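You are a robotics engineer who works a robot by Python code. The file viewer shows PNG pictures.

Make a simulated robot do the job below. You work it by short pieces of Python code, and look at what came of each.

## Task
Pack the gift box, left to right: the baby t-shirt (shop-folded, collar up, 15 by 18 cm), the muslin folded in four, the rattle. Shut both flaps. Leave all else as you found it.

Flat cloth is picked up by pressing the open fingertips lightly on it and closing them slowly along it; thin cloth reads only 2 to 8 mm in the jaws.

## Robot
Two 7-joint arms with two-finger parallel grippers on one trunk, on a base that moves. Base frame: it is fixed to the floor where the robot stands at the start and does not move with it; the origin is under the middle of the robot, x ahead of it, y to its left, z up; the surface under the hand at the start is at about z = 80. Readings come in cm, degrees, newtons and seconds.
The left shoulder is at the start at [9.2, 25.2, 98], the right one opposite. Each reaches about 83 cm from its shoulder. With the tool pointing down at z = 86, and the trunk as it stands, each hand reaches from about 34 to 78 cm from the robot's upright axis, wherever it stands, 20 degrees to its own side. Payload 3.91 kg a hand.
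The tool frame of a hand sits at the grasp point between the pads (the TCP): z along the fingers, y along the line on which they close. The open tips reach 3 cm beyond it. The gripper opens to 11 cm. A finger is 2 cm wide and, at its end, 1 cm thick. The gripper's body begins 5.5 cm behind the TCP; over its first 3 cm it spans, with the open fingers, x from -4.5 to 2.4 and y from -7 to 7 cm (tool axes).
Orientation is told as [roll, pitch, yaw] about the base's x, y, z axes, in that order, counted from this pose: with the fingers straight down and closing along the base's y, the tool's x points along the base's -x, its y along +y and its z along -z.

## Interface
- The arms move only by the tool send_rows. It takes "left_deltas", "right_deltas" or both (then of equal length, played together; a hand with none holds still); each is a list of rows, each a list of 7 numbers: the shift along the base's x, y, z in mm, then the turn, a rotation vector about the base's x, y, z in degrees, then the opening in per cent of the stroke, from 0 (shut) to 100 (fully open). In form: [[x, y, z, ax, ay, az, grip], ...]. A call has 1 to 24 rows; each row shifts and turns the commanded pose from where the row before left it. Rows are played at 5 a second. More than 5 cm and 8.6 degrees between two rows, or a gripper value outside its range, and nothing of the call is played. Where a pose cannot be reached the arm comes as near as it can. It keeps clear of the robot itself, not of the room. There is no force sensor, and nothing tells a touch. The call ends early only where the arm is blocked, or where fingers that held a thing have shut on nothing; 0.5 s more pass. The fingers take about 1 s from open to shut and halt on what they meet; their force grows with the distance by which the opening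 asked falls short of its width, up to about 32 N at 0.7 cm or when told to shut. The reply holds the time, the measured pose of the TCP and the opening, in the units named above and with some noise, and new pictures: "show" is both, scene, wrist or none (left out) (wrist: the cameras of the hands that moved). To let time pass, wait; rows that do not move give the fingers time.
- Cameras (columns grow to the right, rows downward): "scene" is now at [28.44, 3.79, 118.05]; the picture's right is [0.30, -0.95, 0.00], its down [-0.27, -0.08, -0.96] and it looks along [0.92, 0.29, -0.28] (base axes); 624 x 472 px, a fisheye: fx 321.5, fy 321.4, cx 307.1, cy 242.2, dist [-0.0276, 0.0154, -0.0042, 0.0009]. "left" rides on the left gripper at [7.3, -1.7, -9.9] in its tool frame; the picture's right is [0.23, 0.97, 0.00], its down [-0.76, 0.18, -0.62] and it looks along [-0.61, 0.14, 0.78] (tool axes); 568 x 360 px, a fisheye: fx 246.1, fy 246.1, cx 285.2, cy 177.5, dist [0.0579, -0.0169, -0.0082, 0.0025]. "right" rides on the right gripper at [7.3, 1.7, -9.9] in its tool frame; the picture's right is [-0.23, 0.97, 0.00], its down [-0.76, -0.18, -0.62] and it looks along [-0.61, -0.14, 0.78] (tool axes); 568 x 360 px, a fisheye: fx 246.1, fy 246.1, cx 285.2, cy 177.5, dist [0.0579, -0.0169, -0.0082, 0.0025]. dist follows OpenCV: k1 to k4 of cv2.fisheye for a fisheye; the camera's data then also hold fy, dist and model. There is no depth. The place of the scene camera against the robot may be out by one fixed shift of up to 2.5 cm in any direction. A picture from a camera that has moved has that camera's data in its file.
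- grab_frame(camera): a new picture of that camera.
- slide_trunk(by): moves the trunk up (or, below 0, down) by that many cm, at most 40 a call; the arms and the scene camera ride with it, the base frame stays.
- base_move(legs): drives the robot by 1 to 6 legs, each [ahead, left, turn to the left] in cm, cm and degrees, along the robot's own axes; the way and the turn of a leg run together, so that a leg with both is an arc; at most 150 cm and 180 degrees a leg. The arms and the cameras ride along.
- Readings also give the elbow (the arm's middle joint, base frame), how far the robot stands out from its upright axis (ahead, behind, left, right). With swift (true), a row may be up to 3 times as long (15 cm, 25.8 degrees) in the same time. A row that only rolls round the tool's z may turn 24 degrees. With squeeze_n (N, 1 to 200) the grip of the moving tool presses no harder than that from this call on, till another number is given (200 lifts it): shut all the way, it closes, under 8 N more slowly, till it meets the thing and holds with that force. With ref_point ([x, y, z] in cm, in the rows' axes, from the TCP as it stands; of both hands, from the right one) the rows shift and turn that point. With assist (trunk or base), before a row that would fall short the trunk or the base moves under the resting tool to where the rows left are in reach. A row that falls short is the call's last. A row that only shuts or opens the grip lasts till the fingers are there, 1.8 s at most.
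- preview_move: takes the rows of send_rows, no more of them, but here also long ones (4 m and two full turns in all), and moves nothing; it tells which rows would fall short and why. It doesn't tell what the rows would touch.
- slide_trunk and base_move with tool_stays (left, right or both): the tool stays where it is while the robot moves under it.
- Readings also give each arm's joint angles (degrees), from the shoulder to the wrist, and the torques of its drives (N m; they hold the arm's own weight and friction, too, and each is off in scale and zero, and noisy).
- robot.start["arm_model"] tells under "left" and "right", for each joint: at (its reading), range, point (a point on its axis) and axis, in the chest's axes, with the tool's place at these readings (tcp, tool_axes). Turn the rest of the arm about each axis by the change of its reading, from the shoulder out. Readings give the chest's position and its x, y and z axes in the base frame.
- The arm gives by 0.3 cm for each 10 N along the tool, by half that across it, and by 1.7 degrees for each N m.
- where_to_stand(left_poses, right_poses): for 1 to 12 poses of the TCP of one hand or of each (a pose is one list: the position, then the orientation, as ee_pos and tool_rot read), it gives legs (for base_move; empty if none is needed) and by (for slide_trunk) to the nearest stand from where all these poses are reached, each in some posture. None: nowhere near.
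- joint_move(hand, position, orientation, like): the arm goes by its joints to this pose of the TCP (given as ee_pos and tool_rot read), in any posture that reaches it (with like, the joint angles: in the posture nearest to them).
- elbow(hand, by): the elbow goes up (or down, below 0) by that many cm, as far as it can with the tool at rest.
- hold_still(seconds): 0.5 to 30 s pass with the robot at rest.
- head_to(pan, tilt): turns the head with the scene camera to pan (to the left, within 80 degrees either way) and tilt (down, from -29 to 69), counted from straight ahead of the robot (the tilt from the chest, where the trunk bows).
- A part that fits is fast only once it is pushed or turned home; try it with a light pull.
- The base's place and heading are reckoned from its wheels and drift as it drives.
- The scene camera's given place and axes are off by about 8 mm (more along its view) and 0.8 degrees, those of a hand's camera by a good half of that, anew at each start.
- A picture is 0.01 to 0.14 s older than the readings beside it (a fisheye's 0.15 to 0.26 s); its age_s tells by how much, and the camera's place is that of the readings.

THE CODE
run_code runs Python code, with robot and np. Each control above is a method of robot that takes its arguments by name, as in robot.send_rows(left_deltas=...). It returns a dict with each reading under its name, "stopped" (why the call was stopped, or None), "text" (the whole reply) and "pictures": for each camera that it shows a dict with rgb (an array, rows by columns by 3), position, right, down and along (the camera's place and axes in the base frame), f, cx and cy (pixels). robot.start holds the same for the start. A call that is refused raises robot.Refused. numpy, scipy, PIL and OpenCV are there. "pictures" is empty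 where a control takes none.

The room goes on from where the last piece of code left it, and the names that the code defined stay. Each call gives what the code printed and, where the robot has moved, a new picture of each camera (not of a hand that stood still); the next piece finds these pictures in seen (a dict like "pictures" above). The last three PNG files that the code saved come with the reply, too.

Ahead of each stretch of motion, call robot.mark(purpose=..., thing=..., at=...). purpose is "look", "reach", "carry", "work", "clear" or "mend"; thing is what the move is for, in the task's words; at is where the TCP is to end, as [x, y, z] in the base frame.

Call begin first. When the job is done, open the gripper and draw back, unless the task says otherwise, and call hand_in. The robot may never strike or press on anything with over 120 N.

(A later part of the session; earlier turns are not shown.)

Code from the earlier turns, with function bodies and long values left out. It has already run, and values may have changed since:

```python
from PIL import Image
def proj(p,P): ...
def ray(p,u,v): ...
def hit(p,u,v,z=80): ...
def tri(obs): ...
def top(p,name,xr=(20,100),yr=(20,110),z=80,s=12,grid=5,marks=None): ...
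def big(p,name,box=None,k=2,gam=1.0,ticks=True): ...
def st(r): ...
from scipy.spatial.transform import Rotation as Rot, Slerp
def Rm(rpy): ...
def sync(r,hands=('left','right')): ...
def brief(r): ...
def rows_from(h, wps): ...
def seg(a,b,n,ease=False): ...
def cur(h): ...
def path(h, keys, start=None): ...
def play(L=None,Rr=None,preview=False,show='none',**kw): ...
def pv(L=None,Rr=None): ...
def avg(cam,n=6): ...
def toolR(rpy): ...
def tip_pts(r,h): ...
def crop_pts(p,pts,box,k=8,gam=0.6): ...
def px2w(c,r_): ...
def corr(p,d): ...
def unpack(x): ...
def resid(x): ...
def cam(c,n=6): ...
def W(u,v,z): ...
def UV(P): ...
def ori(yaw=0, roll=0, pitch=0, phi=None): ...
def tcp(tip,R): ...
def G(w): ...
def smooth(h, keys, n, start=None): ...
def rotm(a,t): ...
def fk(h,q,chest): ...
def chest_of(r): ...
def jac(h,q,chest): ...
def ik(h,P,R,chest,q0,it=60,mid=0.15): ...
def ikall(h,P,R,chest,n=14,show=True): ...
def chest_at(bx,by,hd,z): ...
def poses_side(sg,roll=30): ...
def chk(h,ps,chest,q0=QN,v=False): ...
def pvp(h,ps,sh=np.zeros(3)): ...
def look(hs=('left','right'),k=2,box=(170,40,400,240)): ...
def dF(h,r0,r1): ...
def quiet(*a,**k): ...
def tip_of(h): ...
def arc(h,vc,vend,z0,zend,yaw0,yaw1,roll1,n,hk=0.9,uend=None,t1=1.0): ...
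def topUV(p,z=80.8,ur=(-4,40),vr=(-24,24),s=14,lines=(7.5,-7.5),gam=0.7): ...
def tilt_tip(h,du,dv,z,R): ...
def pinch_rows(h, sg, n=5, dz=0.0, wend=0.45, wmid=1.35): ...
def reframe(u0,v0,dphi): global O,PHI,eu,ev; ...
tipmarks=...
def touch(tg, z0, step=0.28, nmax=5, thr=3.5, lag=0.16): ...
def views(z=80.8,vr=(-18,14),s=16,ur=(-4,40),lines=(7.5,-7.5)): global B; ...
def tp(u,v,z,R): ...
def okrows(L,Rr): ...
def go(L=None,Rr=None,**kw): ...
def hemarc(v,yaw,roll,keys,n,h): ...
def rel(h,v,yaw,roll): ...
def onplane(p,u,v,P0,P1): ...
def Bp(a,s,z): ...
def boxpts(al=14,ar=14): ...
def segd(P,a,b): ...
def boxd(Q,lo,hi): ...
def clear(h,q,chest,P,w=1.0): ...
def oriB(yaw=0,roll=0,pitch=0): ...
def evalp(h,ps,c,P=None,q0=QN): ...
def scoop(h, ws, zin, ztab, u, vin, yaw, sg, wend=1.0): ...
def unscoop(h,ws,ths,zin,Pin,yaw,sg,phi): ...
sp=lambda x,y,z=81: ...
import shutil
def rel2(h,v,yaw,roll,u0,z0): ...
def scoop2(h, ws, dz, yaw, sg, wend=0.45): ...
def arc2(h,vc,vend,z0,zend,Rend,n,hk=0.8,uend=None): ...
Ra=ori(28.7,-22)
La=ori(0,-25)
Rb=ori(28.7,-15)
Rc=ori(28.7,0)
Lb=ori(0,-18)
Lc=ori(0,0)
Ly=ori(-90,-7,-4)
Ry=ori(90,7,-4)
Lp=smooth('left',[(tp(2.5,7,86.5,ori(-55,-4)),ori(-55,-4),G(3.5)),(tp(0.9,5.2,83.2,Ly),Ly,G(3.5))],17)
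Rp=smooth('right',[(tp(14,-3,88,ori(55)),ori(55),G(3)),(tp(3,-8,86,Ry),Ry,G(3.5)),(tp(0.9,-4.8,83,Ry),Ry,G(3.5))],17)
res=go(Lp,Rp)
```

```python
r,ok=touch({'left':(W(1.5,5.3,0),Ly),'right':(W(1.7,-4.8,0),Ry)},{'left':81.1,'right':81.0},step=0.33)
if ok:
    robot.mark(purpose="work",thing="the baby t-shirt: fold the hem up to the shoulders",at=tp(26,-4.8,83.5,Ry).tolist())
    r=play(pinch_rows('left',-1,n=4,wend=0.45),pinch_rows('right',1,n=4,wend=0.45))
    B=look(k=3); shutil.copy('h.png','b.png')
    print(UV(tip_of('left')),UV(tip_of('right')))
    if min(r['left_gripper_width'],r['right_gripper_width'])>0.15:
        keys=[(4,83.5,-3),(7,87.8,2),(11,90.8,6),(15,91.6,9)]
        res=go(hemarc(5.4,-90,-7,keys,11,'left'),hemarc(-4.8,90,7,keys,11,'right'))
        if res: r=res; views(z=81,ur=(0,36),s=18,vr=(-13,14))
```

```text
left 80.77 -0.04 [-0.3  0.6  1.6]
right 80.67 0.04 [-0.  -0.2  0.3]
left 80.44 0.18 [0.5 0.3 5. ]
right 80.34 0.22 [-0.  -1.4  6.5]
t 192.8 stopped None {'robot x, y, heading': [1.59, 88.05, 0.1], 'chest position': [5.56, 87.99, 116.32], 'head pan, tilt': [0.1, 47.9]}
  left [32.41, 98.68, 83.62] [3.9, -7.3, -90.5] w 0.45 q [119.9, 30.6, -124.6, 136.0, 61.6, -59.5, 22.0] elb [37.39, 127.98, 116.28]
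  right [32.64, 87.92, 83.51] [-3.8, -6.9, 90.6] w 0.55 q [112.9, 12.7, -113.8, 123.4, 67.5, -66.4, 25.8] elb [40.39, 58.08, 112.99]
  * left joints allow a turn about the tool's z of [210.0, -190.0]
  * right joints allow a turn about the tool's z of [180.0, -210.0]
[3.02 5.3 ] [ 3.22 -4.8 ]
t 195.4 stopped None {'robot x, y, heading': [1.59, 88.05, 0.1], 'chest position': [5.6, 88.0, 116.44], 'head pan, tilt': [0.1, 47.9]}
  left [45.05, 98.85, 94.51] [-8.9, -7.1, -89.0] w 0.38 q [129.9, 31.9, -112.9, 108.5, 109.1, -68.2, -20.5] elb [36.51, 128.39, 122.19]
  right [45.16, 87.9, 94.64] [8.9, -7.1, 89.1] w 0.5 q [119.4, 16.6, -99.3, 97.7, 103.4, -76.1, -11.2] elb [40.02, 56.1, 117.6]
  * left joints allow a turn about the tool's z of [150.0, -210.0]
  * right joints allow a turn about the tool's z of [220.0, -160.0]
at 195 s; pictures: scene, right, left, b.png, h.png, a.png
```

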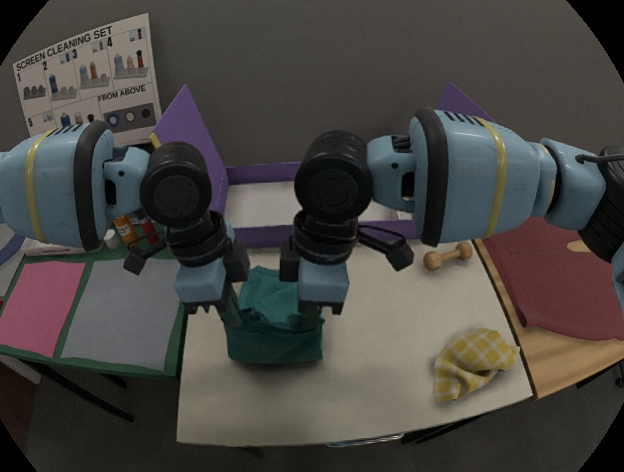

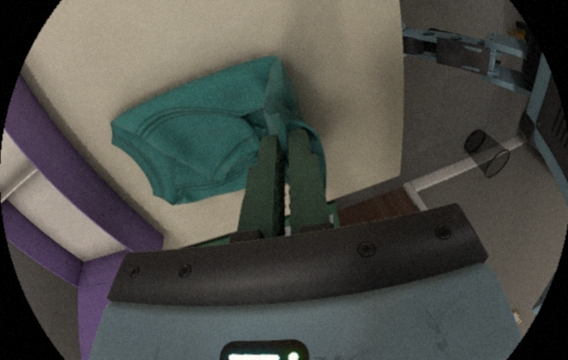

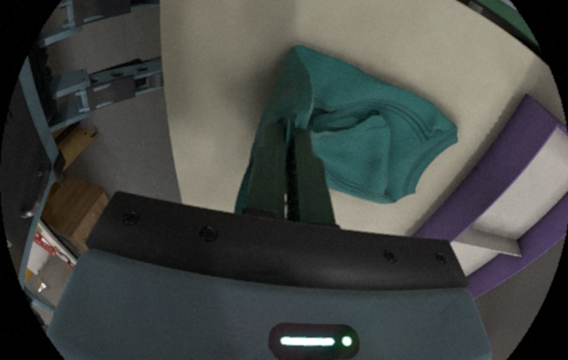

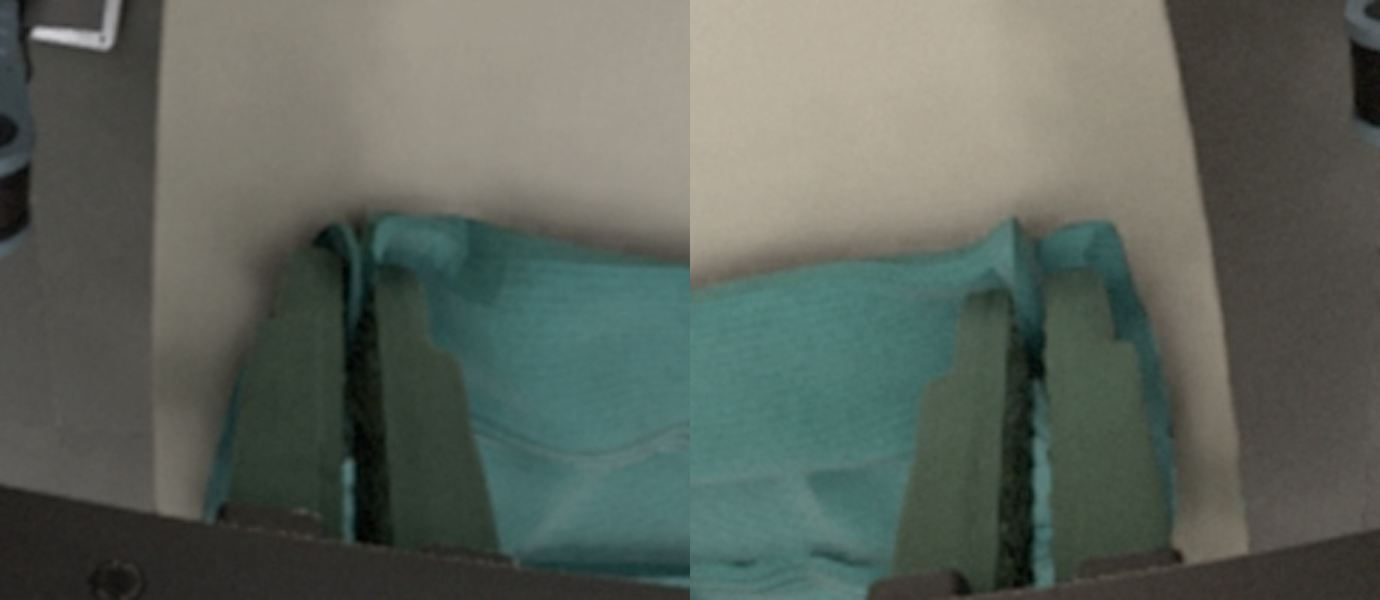

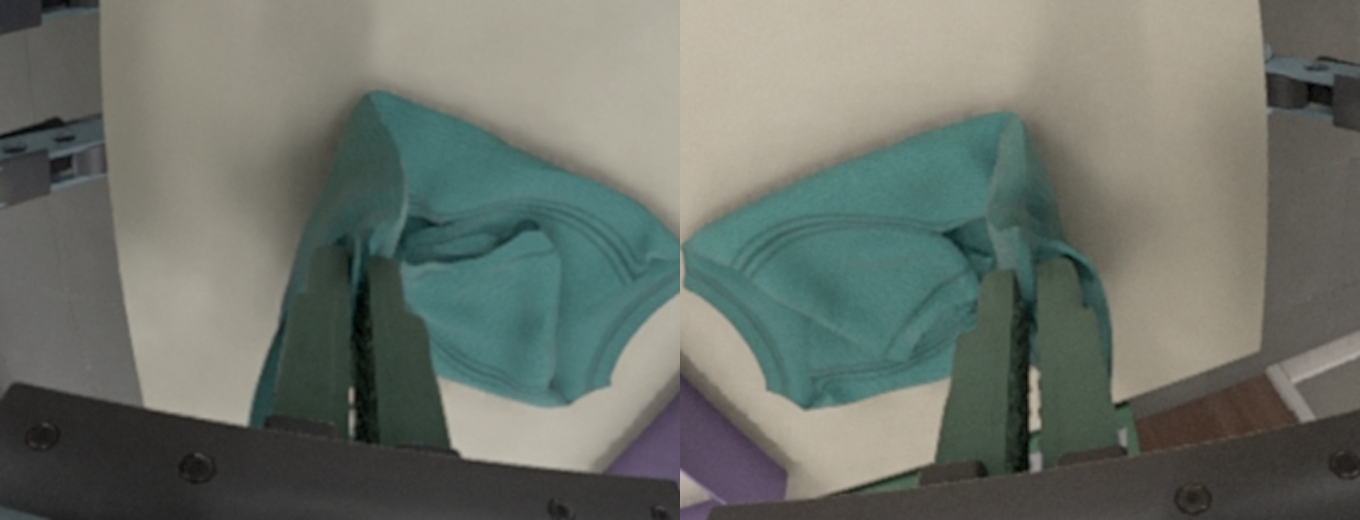

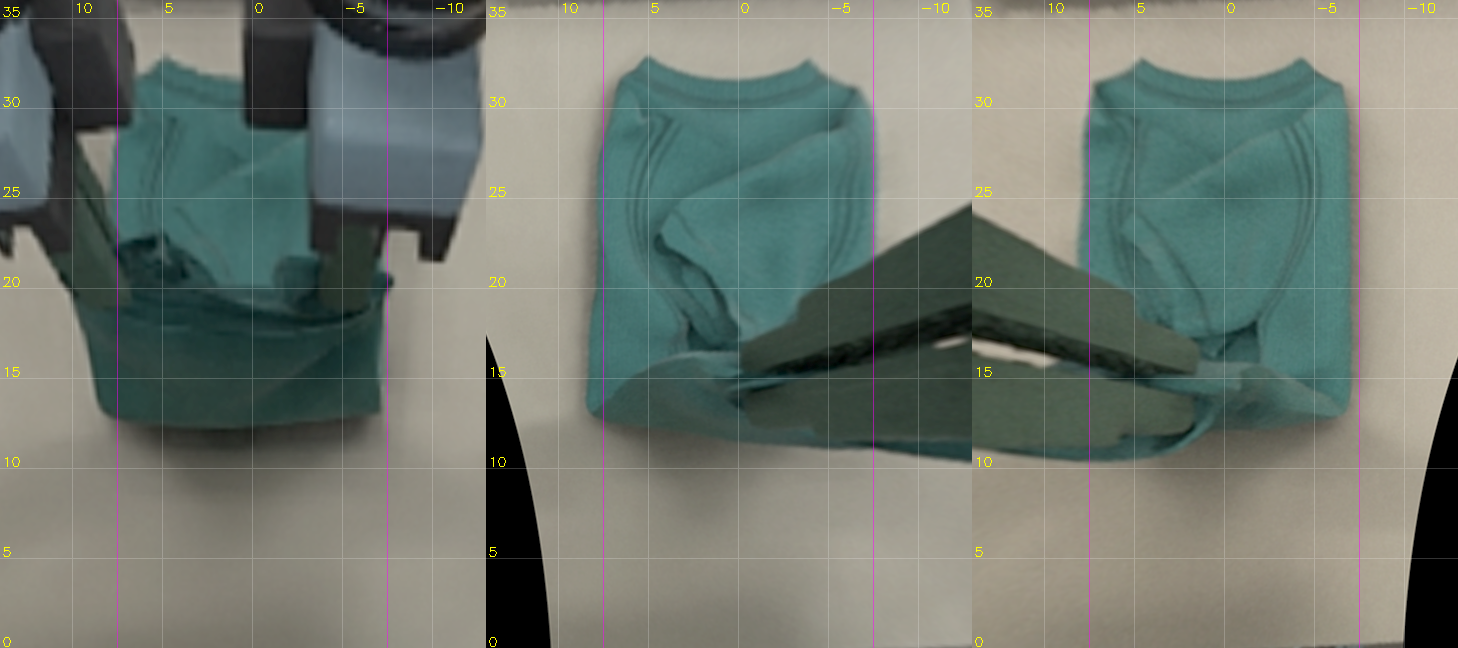

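```python
keys=[(19.5,89.6,13),(23.5,86.4,18),(25.6,84.2,24)]
res=go(hemarc(5.5,-90,-7,keys,10,'left'),hemarc(-4.8,90,7,keys,10,'right'))
if res: r=res; views(z=81.2,ur=(8,36),s=20,vr=(-11,12))
```

```text
t 197.9 stopped None {'robot x, y, heading': [1.59, 88.05, 0.1], 'chest position': [5.64, 88.02, 116.32], 'head pan, tilt': [0.1, 47.9]}
  left [56.42, 98.89, 86.88] [-24.0, -6.6, -87.2] w 0.38 q [113.1, 14.5, -110.1, 57.9, 121.0, -85.2, -50.8] elb [40.4, 118.79, 113.29]
  right [56.56, 87.91, 87.02] [24.1, -6.6, 87.3] w 0.5 q [106.9, -2.6, -98.5, 39.9, 112.4, -91.5, -47.6] elb [40.1, 67.19, 110.29]
  * left joints allow a turn about the tool's z of [120.0, -230.0]
  * right joints allow a turn about the tool's z of [230.0, -120.0]
at 198 s; pictures: scene, right, left, h.png, a.png
```

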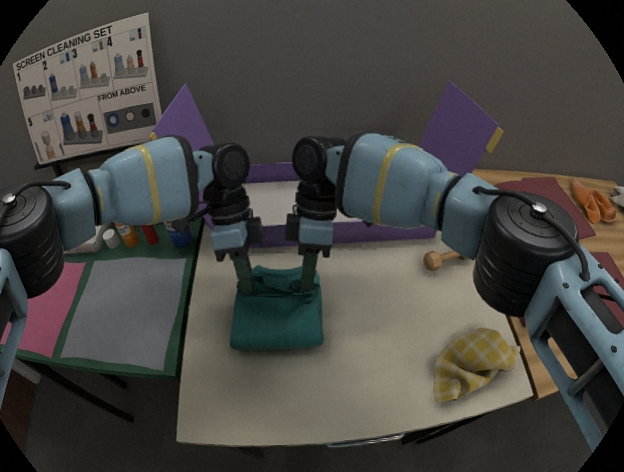

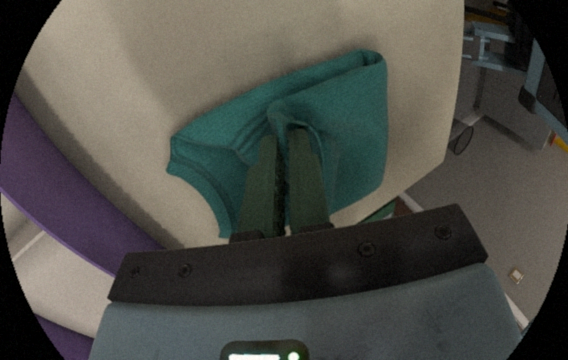

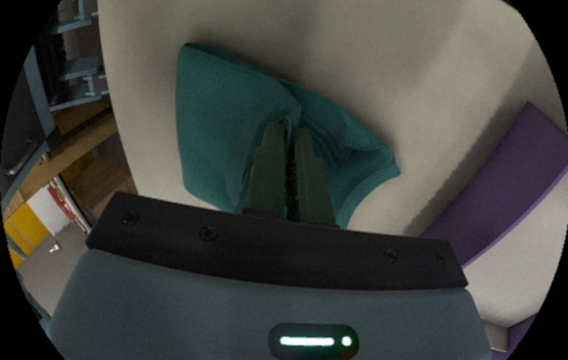

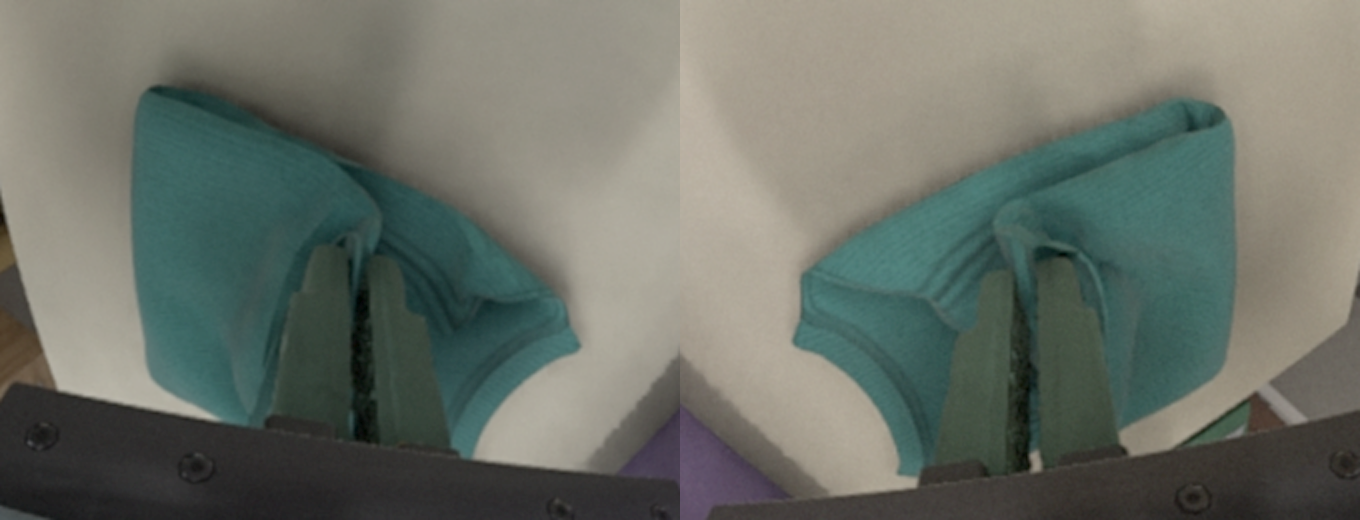

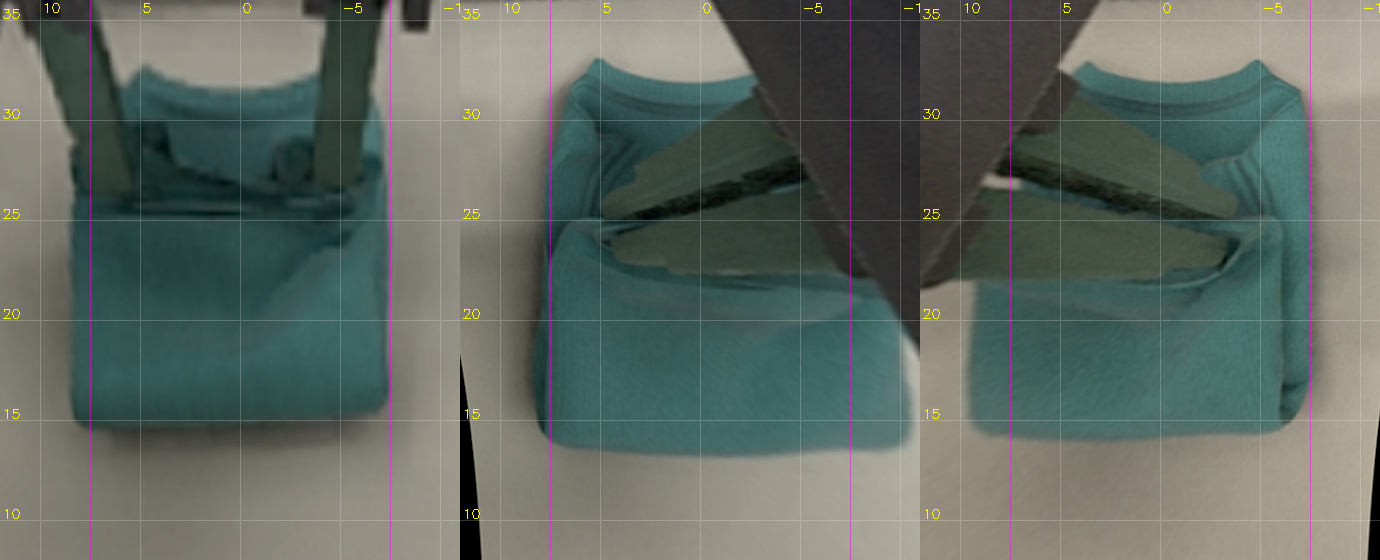

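```python
def rel(h,v,yaw,roll,sg):
    o=lambda p_: ori(yaw,roll,p_)
    w=path(h,[(tp(26.0,v,83.5,o(24)),o(24),0,2),(tp(26.6,v,83.6,o(20)),o(20),G(1.6),1),(tp(27.3,v,83.7,o(15)),o(15),G(2.2),2),(tp(31.5,v,83.8,o(10)),o(10),None,6),(tp(32,v+0.5*sg,87,o(5)),o(5),None,2)])
    return w+smooth(h,[(tp(23,v+5*sg,89,o(0)),o(0),G(3))],6,start=w[-1])
res=go(rel('left',5.5,-90,-7,1),rel('right',-4.8,90,7,-1))
if res: r=res; views(z=81.2,ur=(8,36),s=20,vr=(-11,12)); big(B['scene'],'b.png',box=(210,240,350,370),k=7,gam=0.6)
```

```text
t 202.4 stopped None {'robot x, y, heading': [1.59, 88.05, 0.1], 'chest position': [5.66, 88.0, 116.34], 'head pan, tilt': [0.1, 47.9]}
  left [52.7, 103.84, 91.98] [0.1, -6.9, -90.0] w 3.08 q [129.0, 34.7, -117.1, 99.5, 102.4, -63.6, -30.9] elb [35.9, 129.89, 121.1]
  right [52.76, 82.89, 92.08] [0.1, -6.9, 90.0] w 2.85 q [120.5, 20.9, -105.1, 91.7, 97.5, -70.3, -21.3] elb [39.4, 53.61, 117.71]
  * left joints allow a turn about the tool's z of [140.0, -210.0]
  * right joints allow a turn about the tool's z of [210.0, -150.0]
at 202 s; pictures: scene, right, left, h.png, a.png, b.png
```

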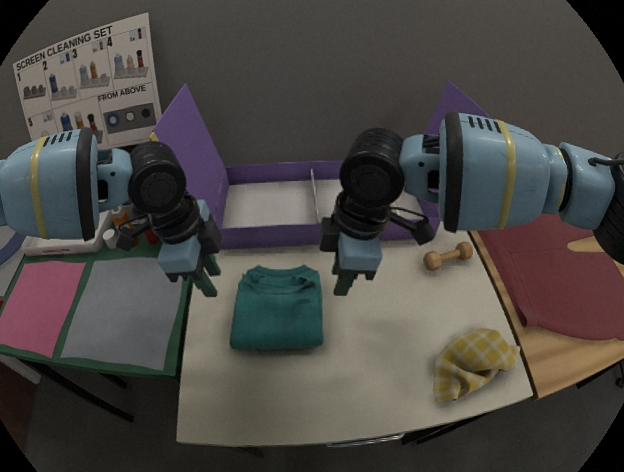

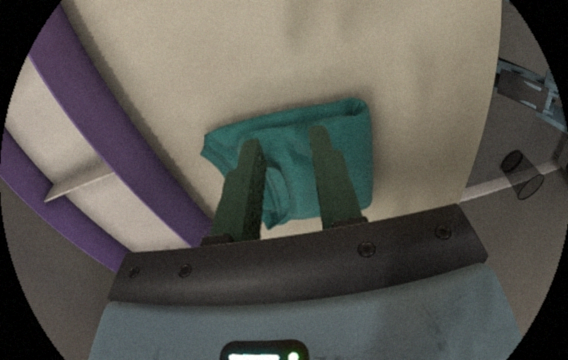

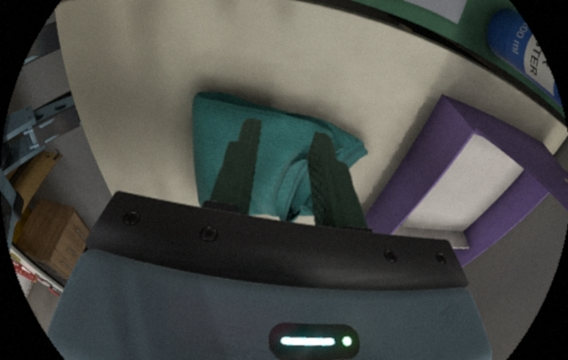

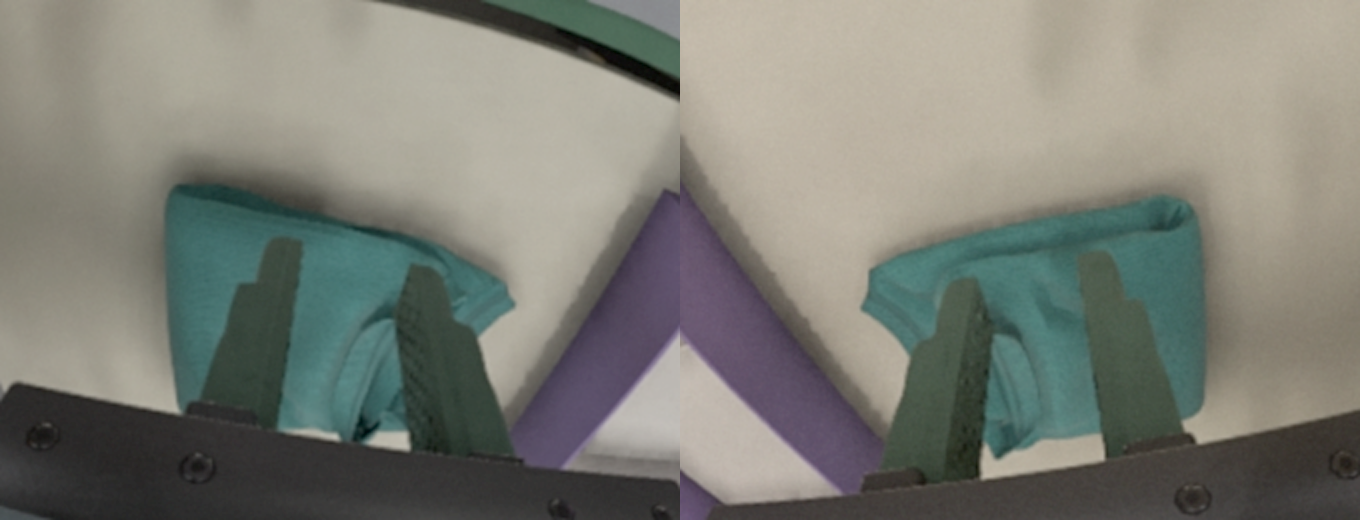

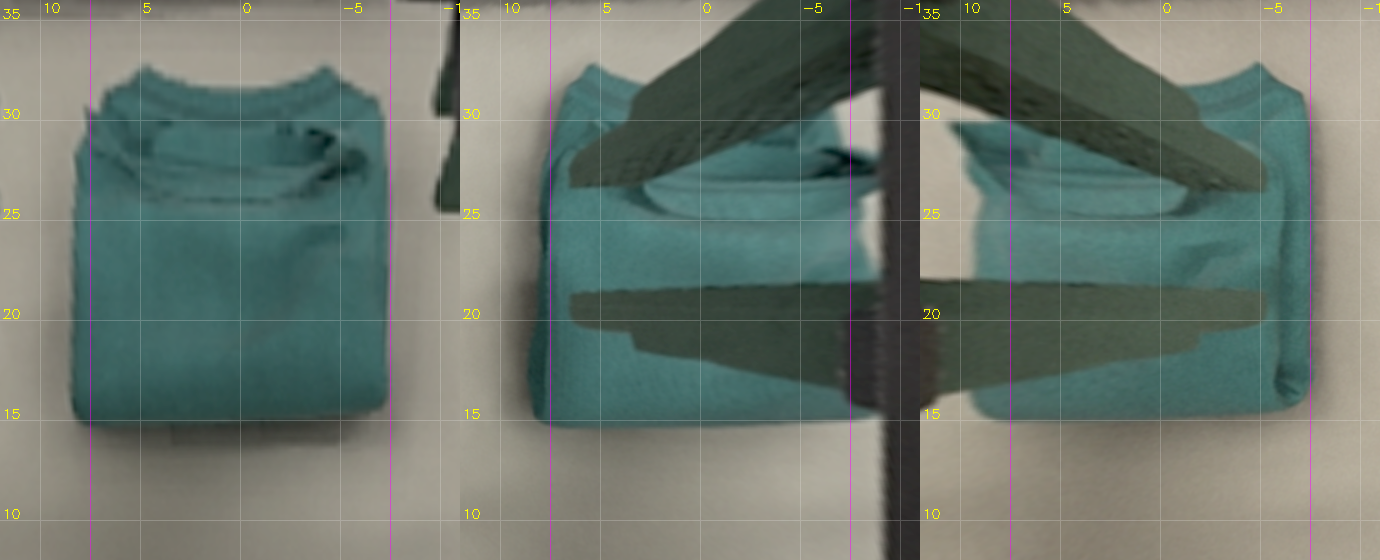

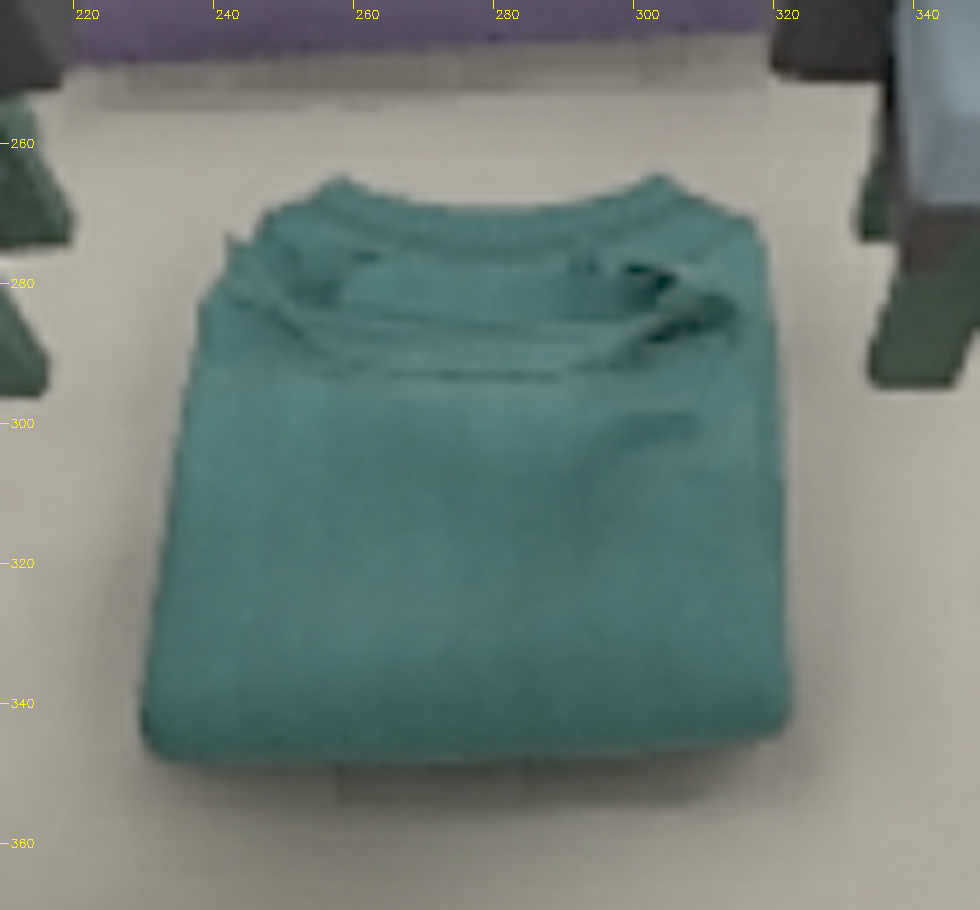

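```python
def oX(lean,tw,phi=0): return ori(-90+tw,0,-lean,phi=phi)
psX=[(tp(16.4,0.5,81,oX(13,0)),oX(13,0)),(tp(18,0.5,81,oX(30,0)),oX(30,0)),(tp(24,0.5,92,oX(12,0)),oX(12,0)),(tp(27,1,100,oX(0,0)),oX(0,0)),(tp(27,1,100,oX(0,90)),oX(0,90)),(tp(27,1,100,oX(0,180)),oX(0,180)),
     (tcp(Bp(-3,11,103),oX(40,180,2)),oX(40,180,2)),(tcp(Bp(10,11,101),oX(60,180,3)),oX(60,180,3)),(tcp(Bp(15,11,93),oX(60,180,3)),oX(60,180,3)),(tcp(Bp(9,11,87),oX(45,180,3)),oX(45,180,3)),(tcp(Bp(5.3,11,82),oX(28,180,3)),oX(28,180,3))]
c=chest_of(r); q=r['left_joint angles']
for P_,R_ in psX:
    q,e,ea,m=ik('left',P_,R_,c,q); print(P_.round(0),q.round(0),round(e,1),round(m),clear('left',q,c,boxpts()))
pvp('left',psX)
```

```text
[46. 94. 84.] [ 120.   17. -120.  111.   70.  -64.   10.] 0.0 27 ('body', np.float64(18.0))
[46. 94. 84.] [ 115.   18. -120.  117.   45.  -74.   24.] 0.0 27 ('fing', np.float64(19.5))
[53. 94. 95.] [ 129.   19. -110.   99.   88.  -70.  -10.] 0.0 37 ('fing', np.float64(14.3))
[ 57.  94. 103.] [ 132.   15. -105.   79.  108.  -84.  -30.] 0.0 31 ('cam', np.float64(14.4))
[ 57.  94. 103.] [ 137.   14. -113.   79.  115.  -78.   58.] 0.0 33 ('body', np.float64(12.7))
[ 57.  94. 103.] [ 141.   12. -119.   79.  121.  -75.  146.] 0.0 26 ('body', np.float64(14.2))
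[ 64.  96. 105.] [ 128.   23. -100.   96.   62.  -75.  170.] 0.0 2 ('body', np.float64(13.2))
[ 76.  97. 102.] [102.  16. -75.  74.  22. -67. 156.] 0.0 16 ('body', np.float64(9.5))
[81. 97. 94.] [ 93.   5. -64.  50.  11. -52. 148.] 0.0 24 ('body', np.float64(6.5))
[75. 97. 89.] [ 88.   8. -62.  60.  21. -65. 143.] 0.0 29 ('body', np.float64(2.8))
[72. 97. 85.] [ 89.   5. -61.  52.  34. -72. 135.] 0.0 28 ('fing', np.float64(0.8))
left every row is in reach
at 202 s; pictures: scene
```

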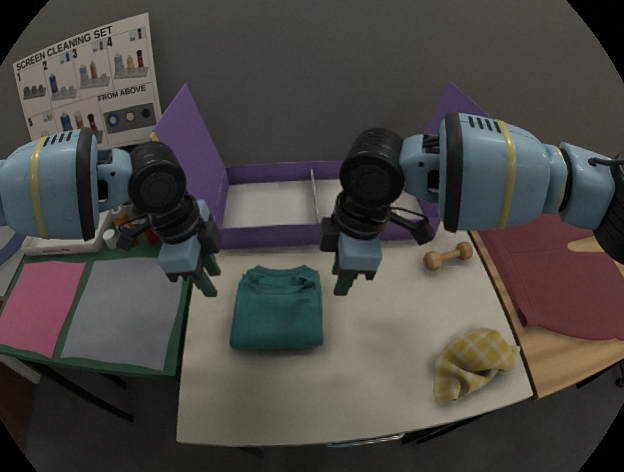

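```python
Rg=oX(10,0)
Lp=smooth('left',[(tp(18,3,87,Rg),Rg,G(5.8)),(tp(17.1,0.6,84,Rg),Rg,G(5.8))],9)
Rp=smooth('right',[([45,62,98],ori(40),G(3.5))],9)
robot.mark(purpose="reach",thing="the folded baby t-shirt's bottom fold",at=tp(17.1,0.6,81,Rg).tolist())
res=go(Lp,Rp)
if res:
    r=res; B=look(('left',),k=4,box=(170,30,400,230))
    Image.fromarray(tipmarks(topUV(B['left'],81.2,(8,28),(-10,10),35),'left',(8,28),(-10,10),35)).save('a.png')
```

```text
t 204.7 stopped None {'robot x, y, heading': [1.59, 88.05, 0.1], 'chest position': [5.6, 88.01, 116.4], 'head pan, tilt': [0.1, 47.9]}
  left [46.25, 93.55, 86.91] [10.0, 0.1, -90.0] w 5.78 q [127.0, 16.5, -121.3, 109.7, 80.7, -60.7, 5.1] elb [39.69, 120.21, 120.81]
  right [44.94, 62.14, 98.1] [0.1, 0.3, 40.1] w 3.45 q [134.3, 55.3, -110.6, 119.0, 97.6, -81.1, 21.0] elb [27.81, 37.02, 121.61]
  * left joints allow a turn about the tool's z of [170.0, -170.0]
  * right joints allow a turn about the tool's z of [150.0, -190.0]
at 205 s; pictures: scene, right, left, h.png, a.png
```

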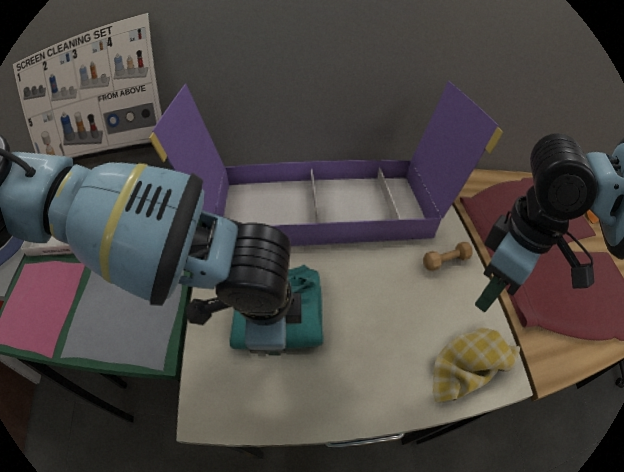

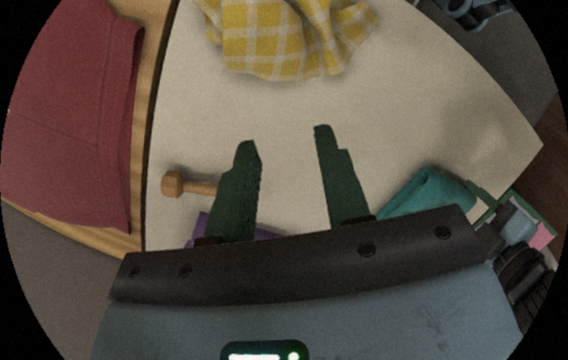

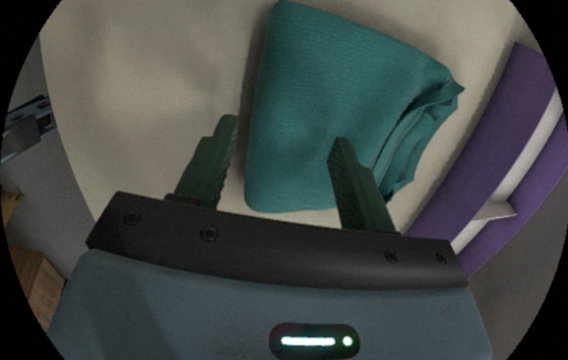

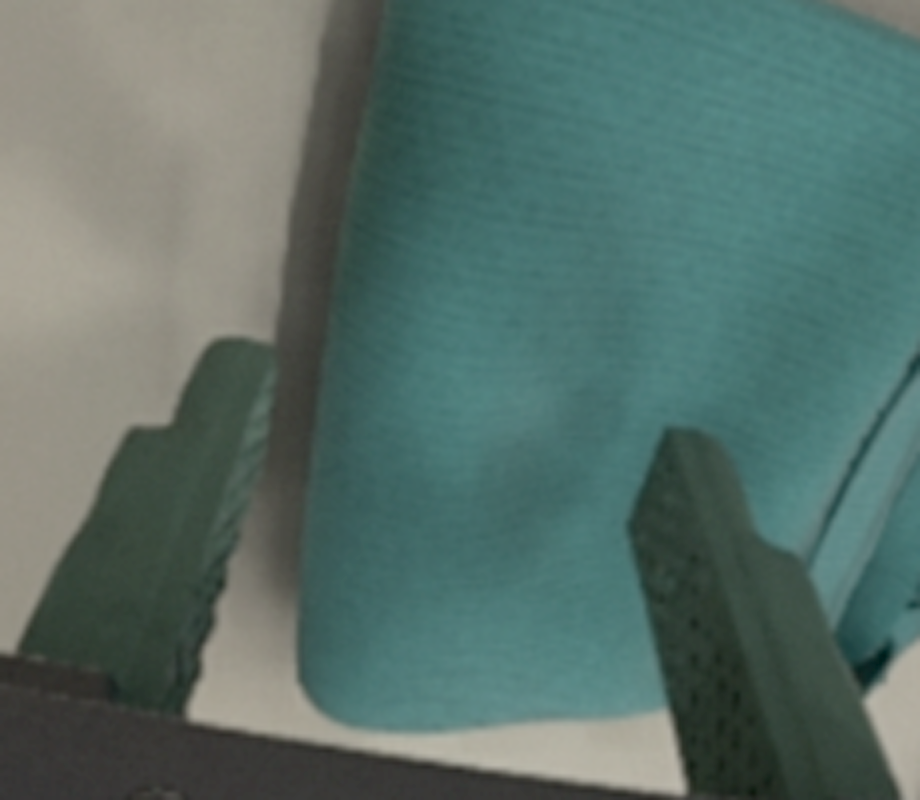

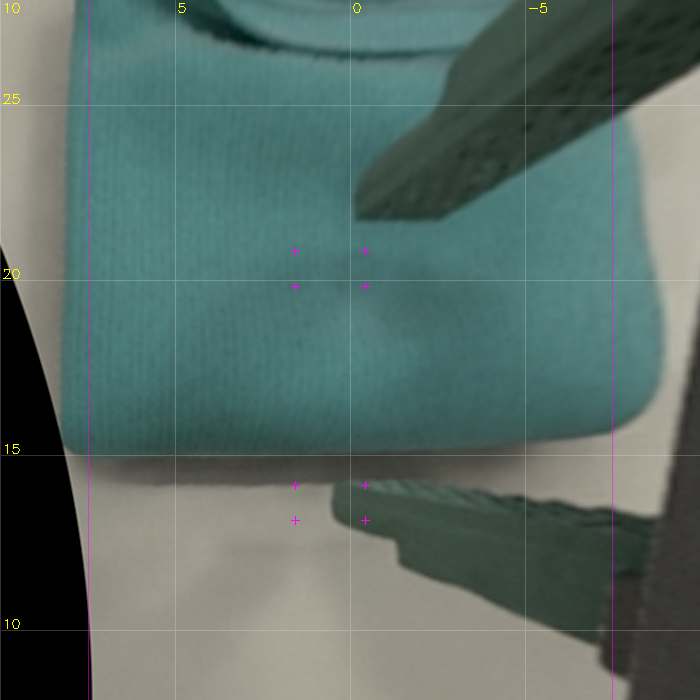

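```python
r,ok=touch({'left':(W(17.2,0.6,0),Rg)},{'left':81.5},step=0.3,thr=3.2)
if ok:
    robot.mark(purpose="carry",thing="the folded baby t-shirt, turned collar up into the left compartment",at=tcp(Bp(7,11,82.3),oX(28,180,3)).tolist())
    res=go(scoop2('left',[5.2,4.6,4.0,3.4,2.9,2.4,2.0,1.65,1.35,0],-0.12,0,-1,wend=1.1))
    if res: r=res
B=look(('left',),k=4,box=(170,0,440,230))
```

```text
left 81.2 -0.03 [ 0.  -0.2 -0.7]
left 80.9 0.16 [0.2 0.3 2.4]
left 80.6 0.44 [-0.4  1.4  9.3]
t 209.4 stopped None {'robot x, y, heading': [1.59, 88.04, 0.1], 'chest position': [5.57, 87.99, 116.08], 'head pan, tilt': [0.1, 47.9]}
  left [47.5, 93.55, 83.74] [30.0, 0.1, -89.7] w 0.75 q [124.3, 12.7, -127.9, 115.3, 49.8, -64.9, 29.4] elb [40.4, 118.1, 118.61]
  right [44.82, 62.11, 98.11] [0.1, 0.3, 40.2] w 3.45 q [134.8, 55.4, -110.2, 119.2, 97.9, -81.5, 21.0] elb [27.82, 36.99, 121.31]
  * left joints allow a turn about the tool's z of [220.0, -240.0]
at 209 s; pictures: scene, left, h.png
```

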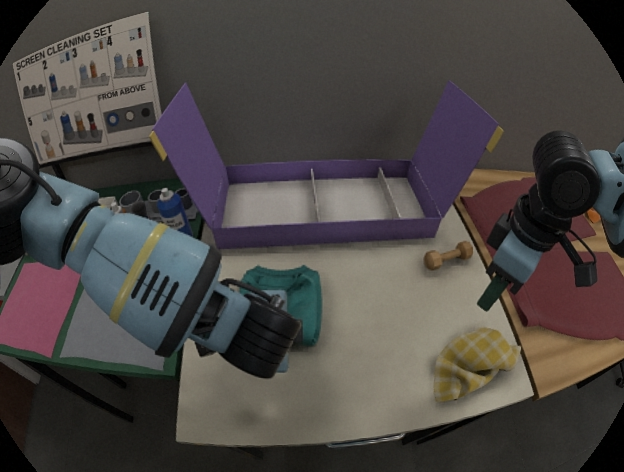

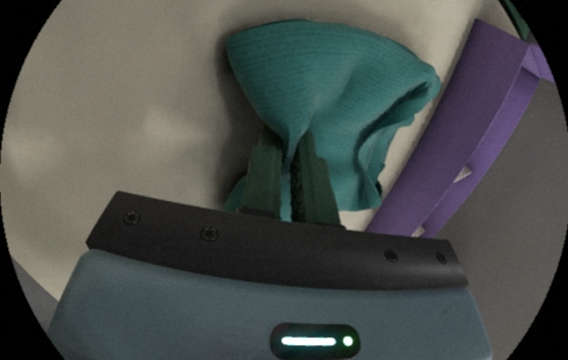

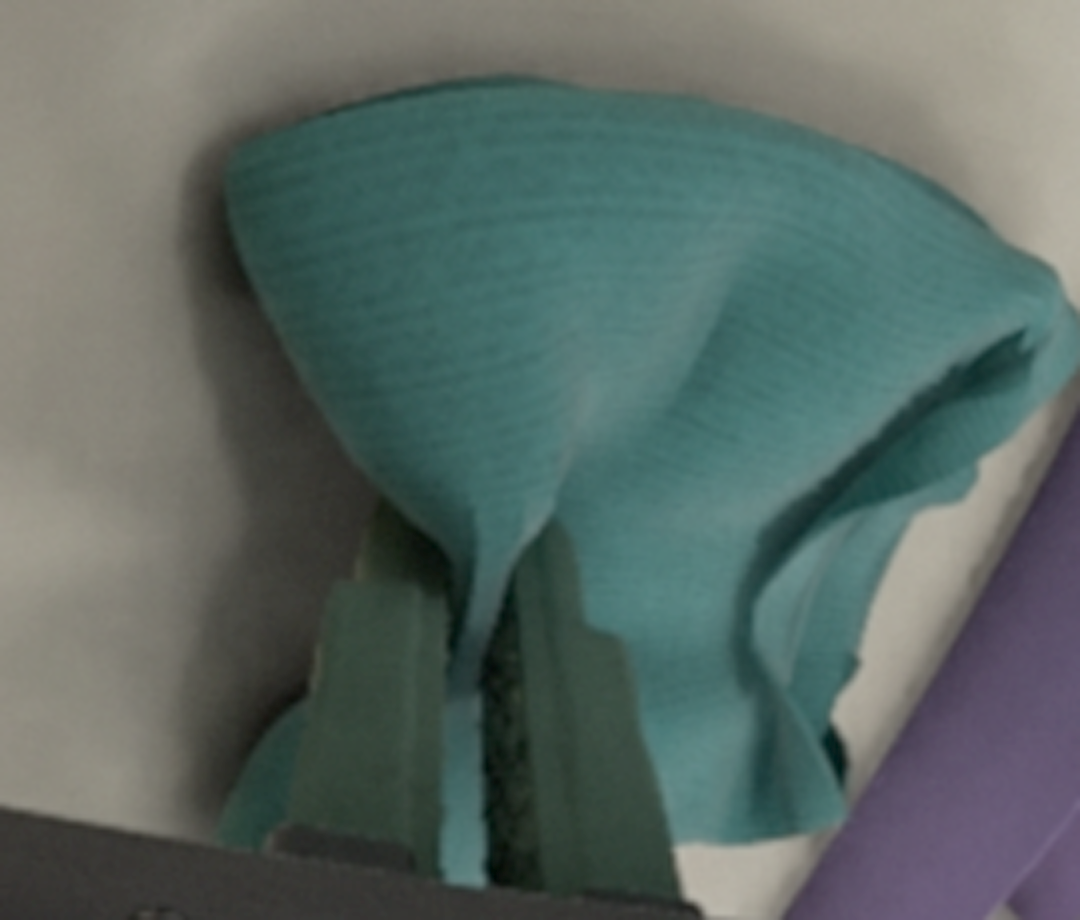

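```python
print(UV(tip_of('left')),tip_of('left'))
k1=[(20.5,85,26),(23.5,90.5,16),(26.5,95.5,6),(27,100,0)]
P1=smooth('left',[(tp(u,0.8,z,oX(l,0)),oX(l,0),0) for u,z,l in k1],11)
P2=[(P1[-1][0],oX(0,t),0) for t in np.cumsum([10,18,21,22,22,22,22,20,15,8])]
k3=[(-5,12.5,103,22,1),(4,11.5,103,46,2.5),(11,11,100,58,3),(13.5,11,95.5,60,3)]
P3=smooth('left',[(tcp(Bp(a,s,z),oX(l,180,ph)),oX(l,180,ph),0) for a,s,z,l,ph in k3],15,start=P2[-1])
a=np.array(rows_from('left',P1+P2+P3)); print(np.linalg.norm(a[:,:3],axis=1).round(0),np.linalg.norm(a[:,3:6],axis=1).round(1))
allp=P1+P2+P3
print(play(allp[1::2],preview=True)['text'])
print(evalp('left',[w[:2] for w in allp[::3]],chest_of(r),q0=r['left_joint angles']))
```

```text
[19.58  0.6 ] [49.38 93.6  80.73]
[14. 18. 20. 22. 24. 24. 24. 22. 19. 18. 15.  0.  0.  0.  0.  0.  0.  0.  0.  0.  0.  9. 11. 13. 14. 15. 16. 17. 18. 20. 22. 29. 28. 22. 21. 19.] [ 1.2  1.6  2.2  3.3  3.5  3.7  3.8  3.6  2.8  2.3  1.8 10.  18.  21.  22.  22.  22.  22.  20.  15.   8.   3.1  3.8  4.3  4.7  5.1  5.3  5.5  5.5  5.5  5.1
  4.5  4.2  2.1  0.8  0.7]
every row is in reach
27 fing 17.5 | 31 fing 15.4 | 36 fing 13.6 | 34 cam 14.6 | 33 body 14.1 | 31 body 12.9 | 29 body 16.5 | 24 body 14.5 | 19 body 14.6 | 9 body 13.9 | 6 body 11.8 | 16 body 9.2
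at 213 s; pictures: scene
```

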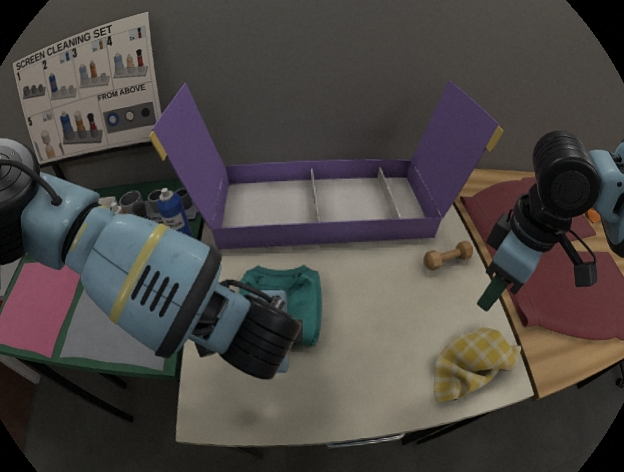

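```python
r1=quiet(P1+P2,show='both')
if not r1['stopped'] and np.linalg.norm(np.array(r1['left_ee_pos'])-P2[-1][0])<1:
    r=play(P3)
else: r=r1; print(r1['text'])
B={c:cam(c) for c in('scene','left')}
big(r1['pictures']['left'],'a.png',box=(120,0,460,260),k=3,gam=0.6)
big(B['left'],'b.png',box=(60,0,460,260),k=3,gam=0.6); big(B['scene'],'c.png',box=(170,100,370,280),k=5,gam=0.6)
```

```text
t 221.9 stopped None {'robot x, y, heading': [1.59, 88.05, 0.1], 'chest position': [5.61, 88.02, 116.35], 'head pan, tilt': [0.1, 47.9]}
  left [79.25, 96.9, 96.95] [-59.8, 0.2, 93.2] w 0.72 q [110.5, 10.9, -99.5, 59.0, 31.4, -51.3, 169.9] elb [40.6, 116.59, 112.4]
  right [44.95, 62.14, 98.04] [0.1, 0.3, 40.2] w 3.45 q [134.9, 55.2, -111.3, 119.1, 97.8, -80.8, 20.8] elb [27.79, 37.0, 121.7]
  * left joints allow a turn about the tool's z of [360.0, -60.0]
at 222 s; pictures: scene, left, a.png, b.png, c.png
```

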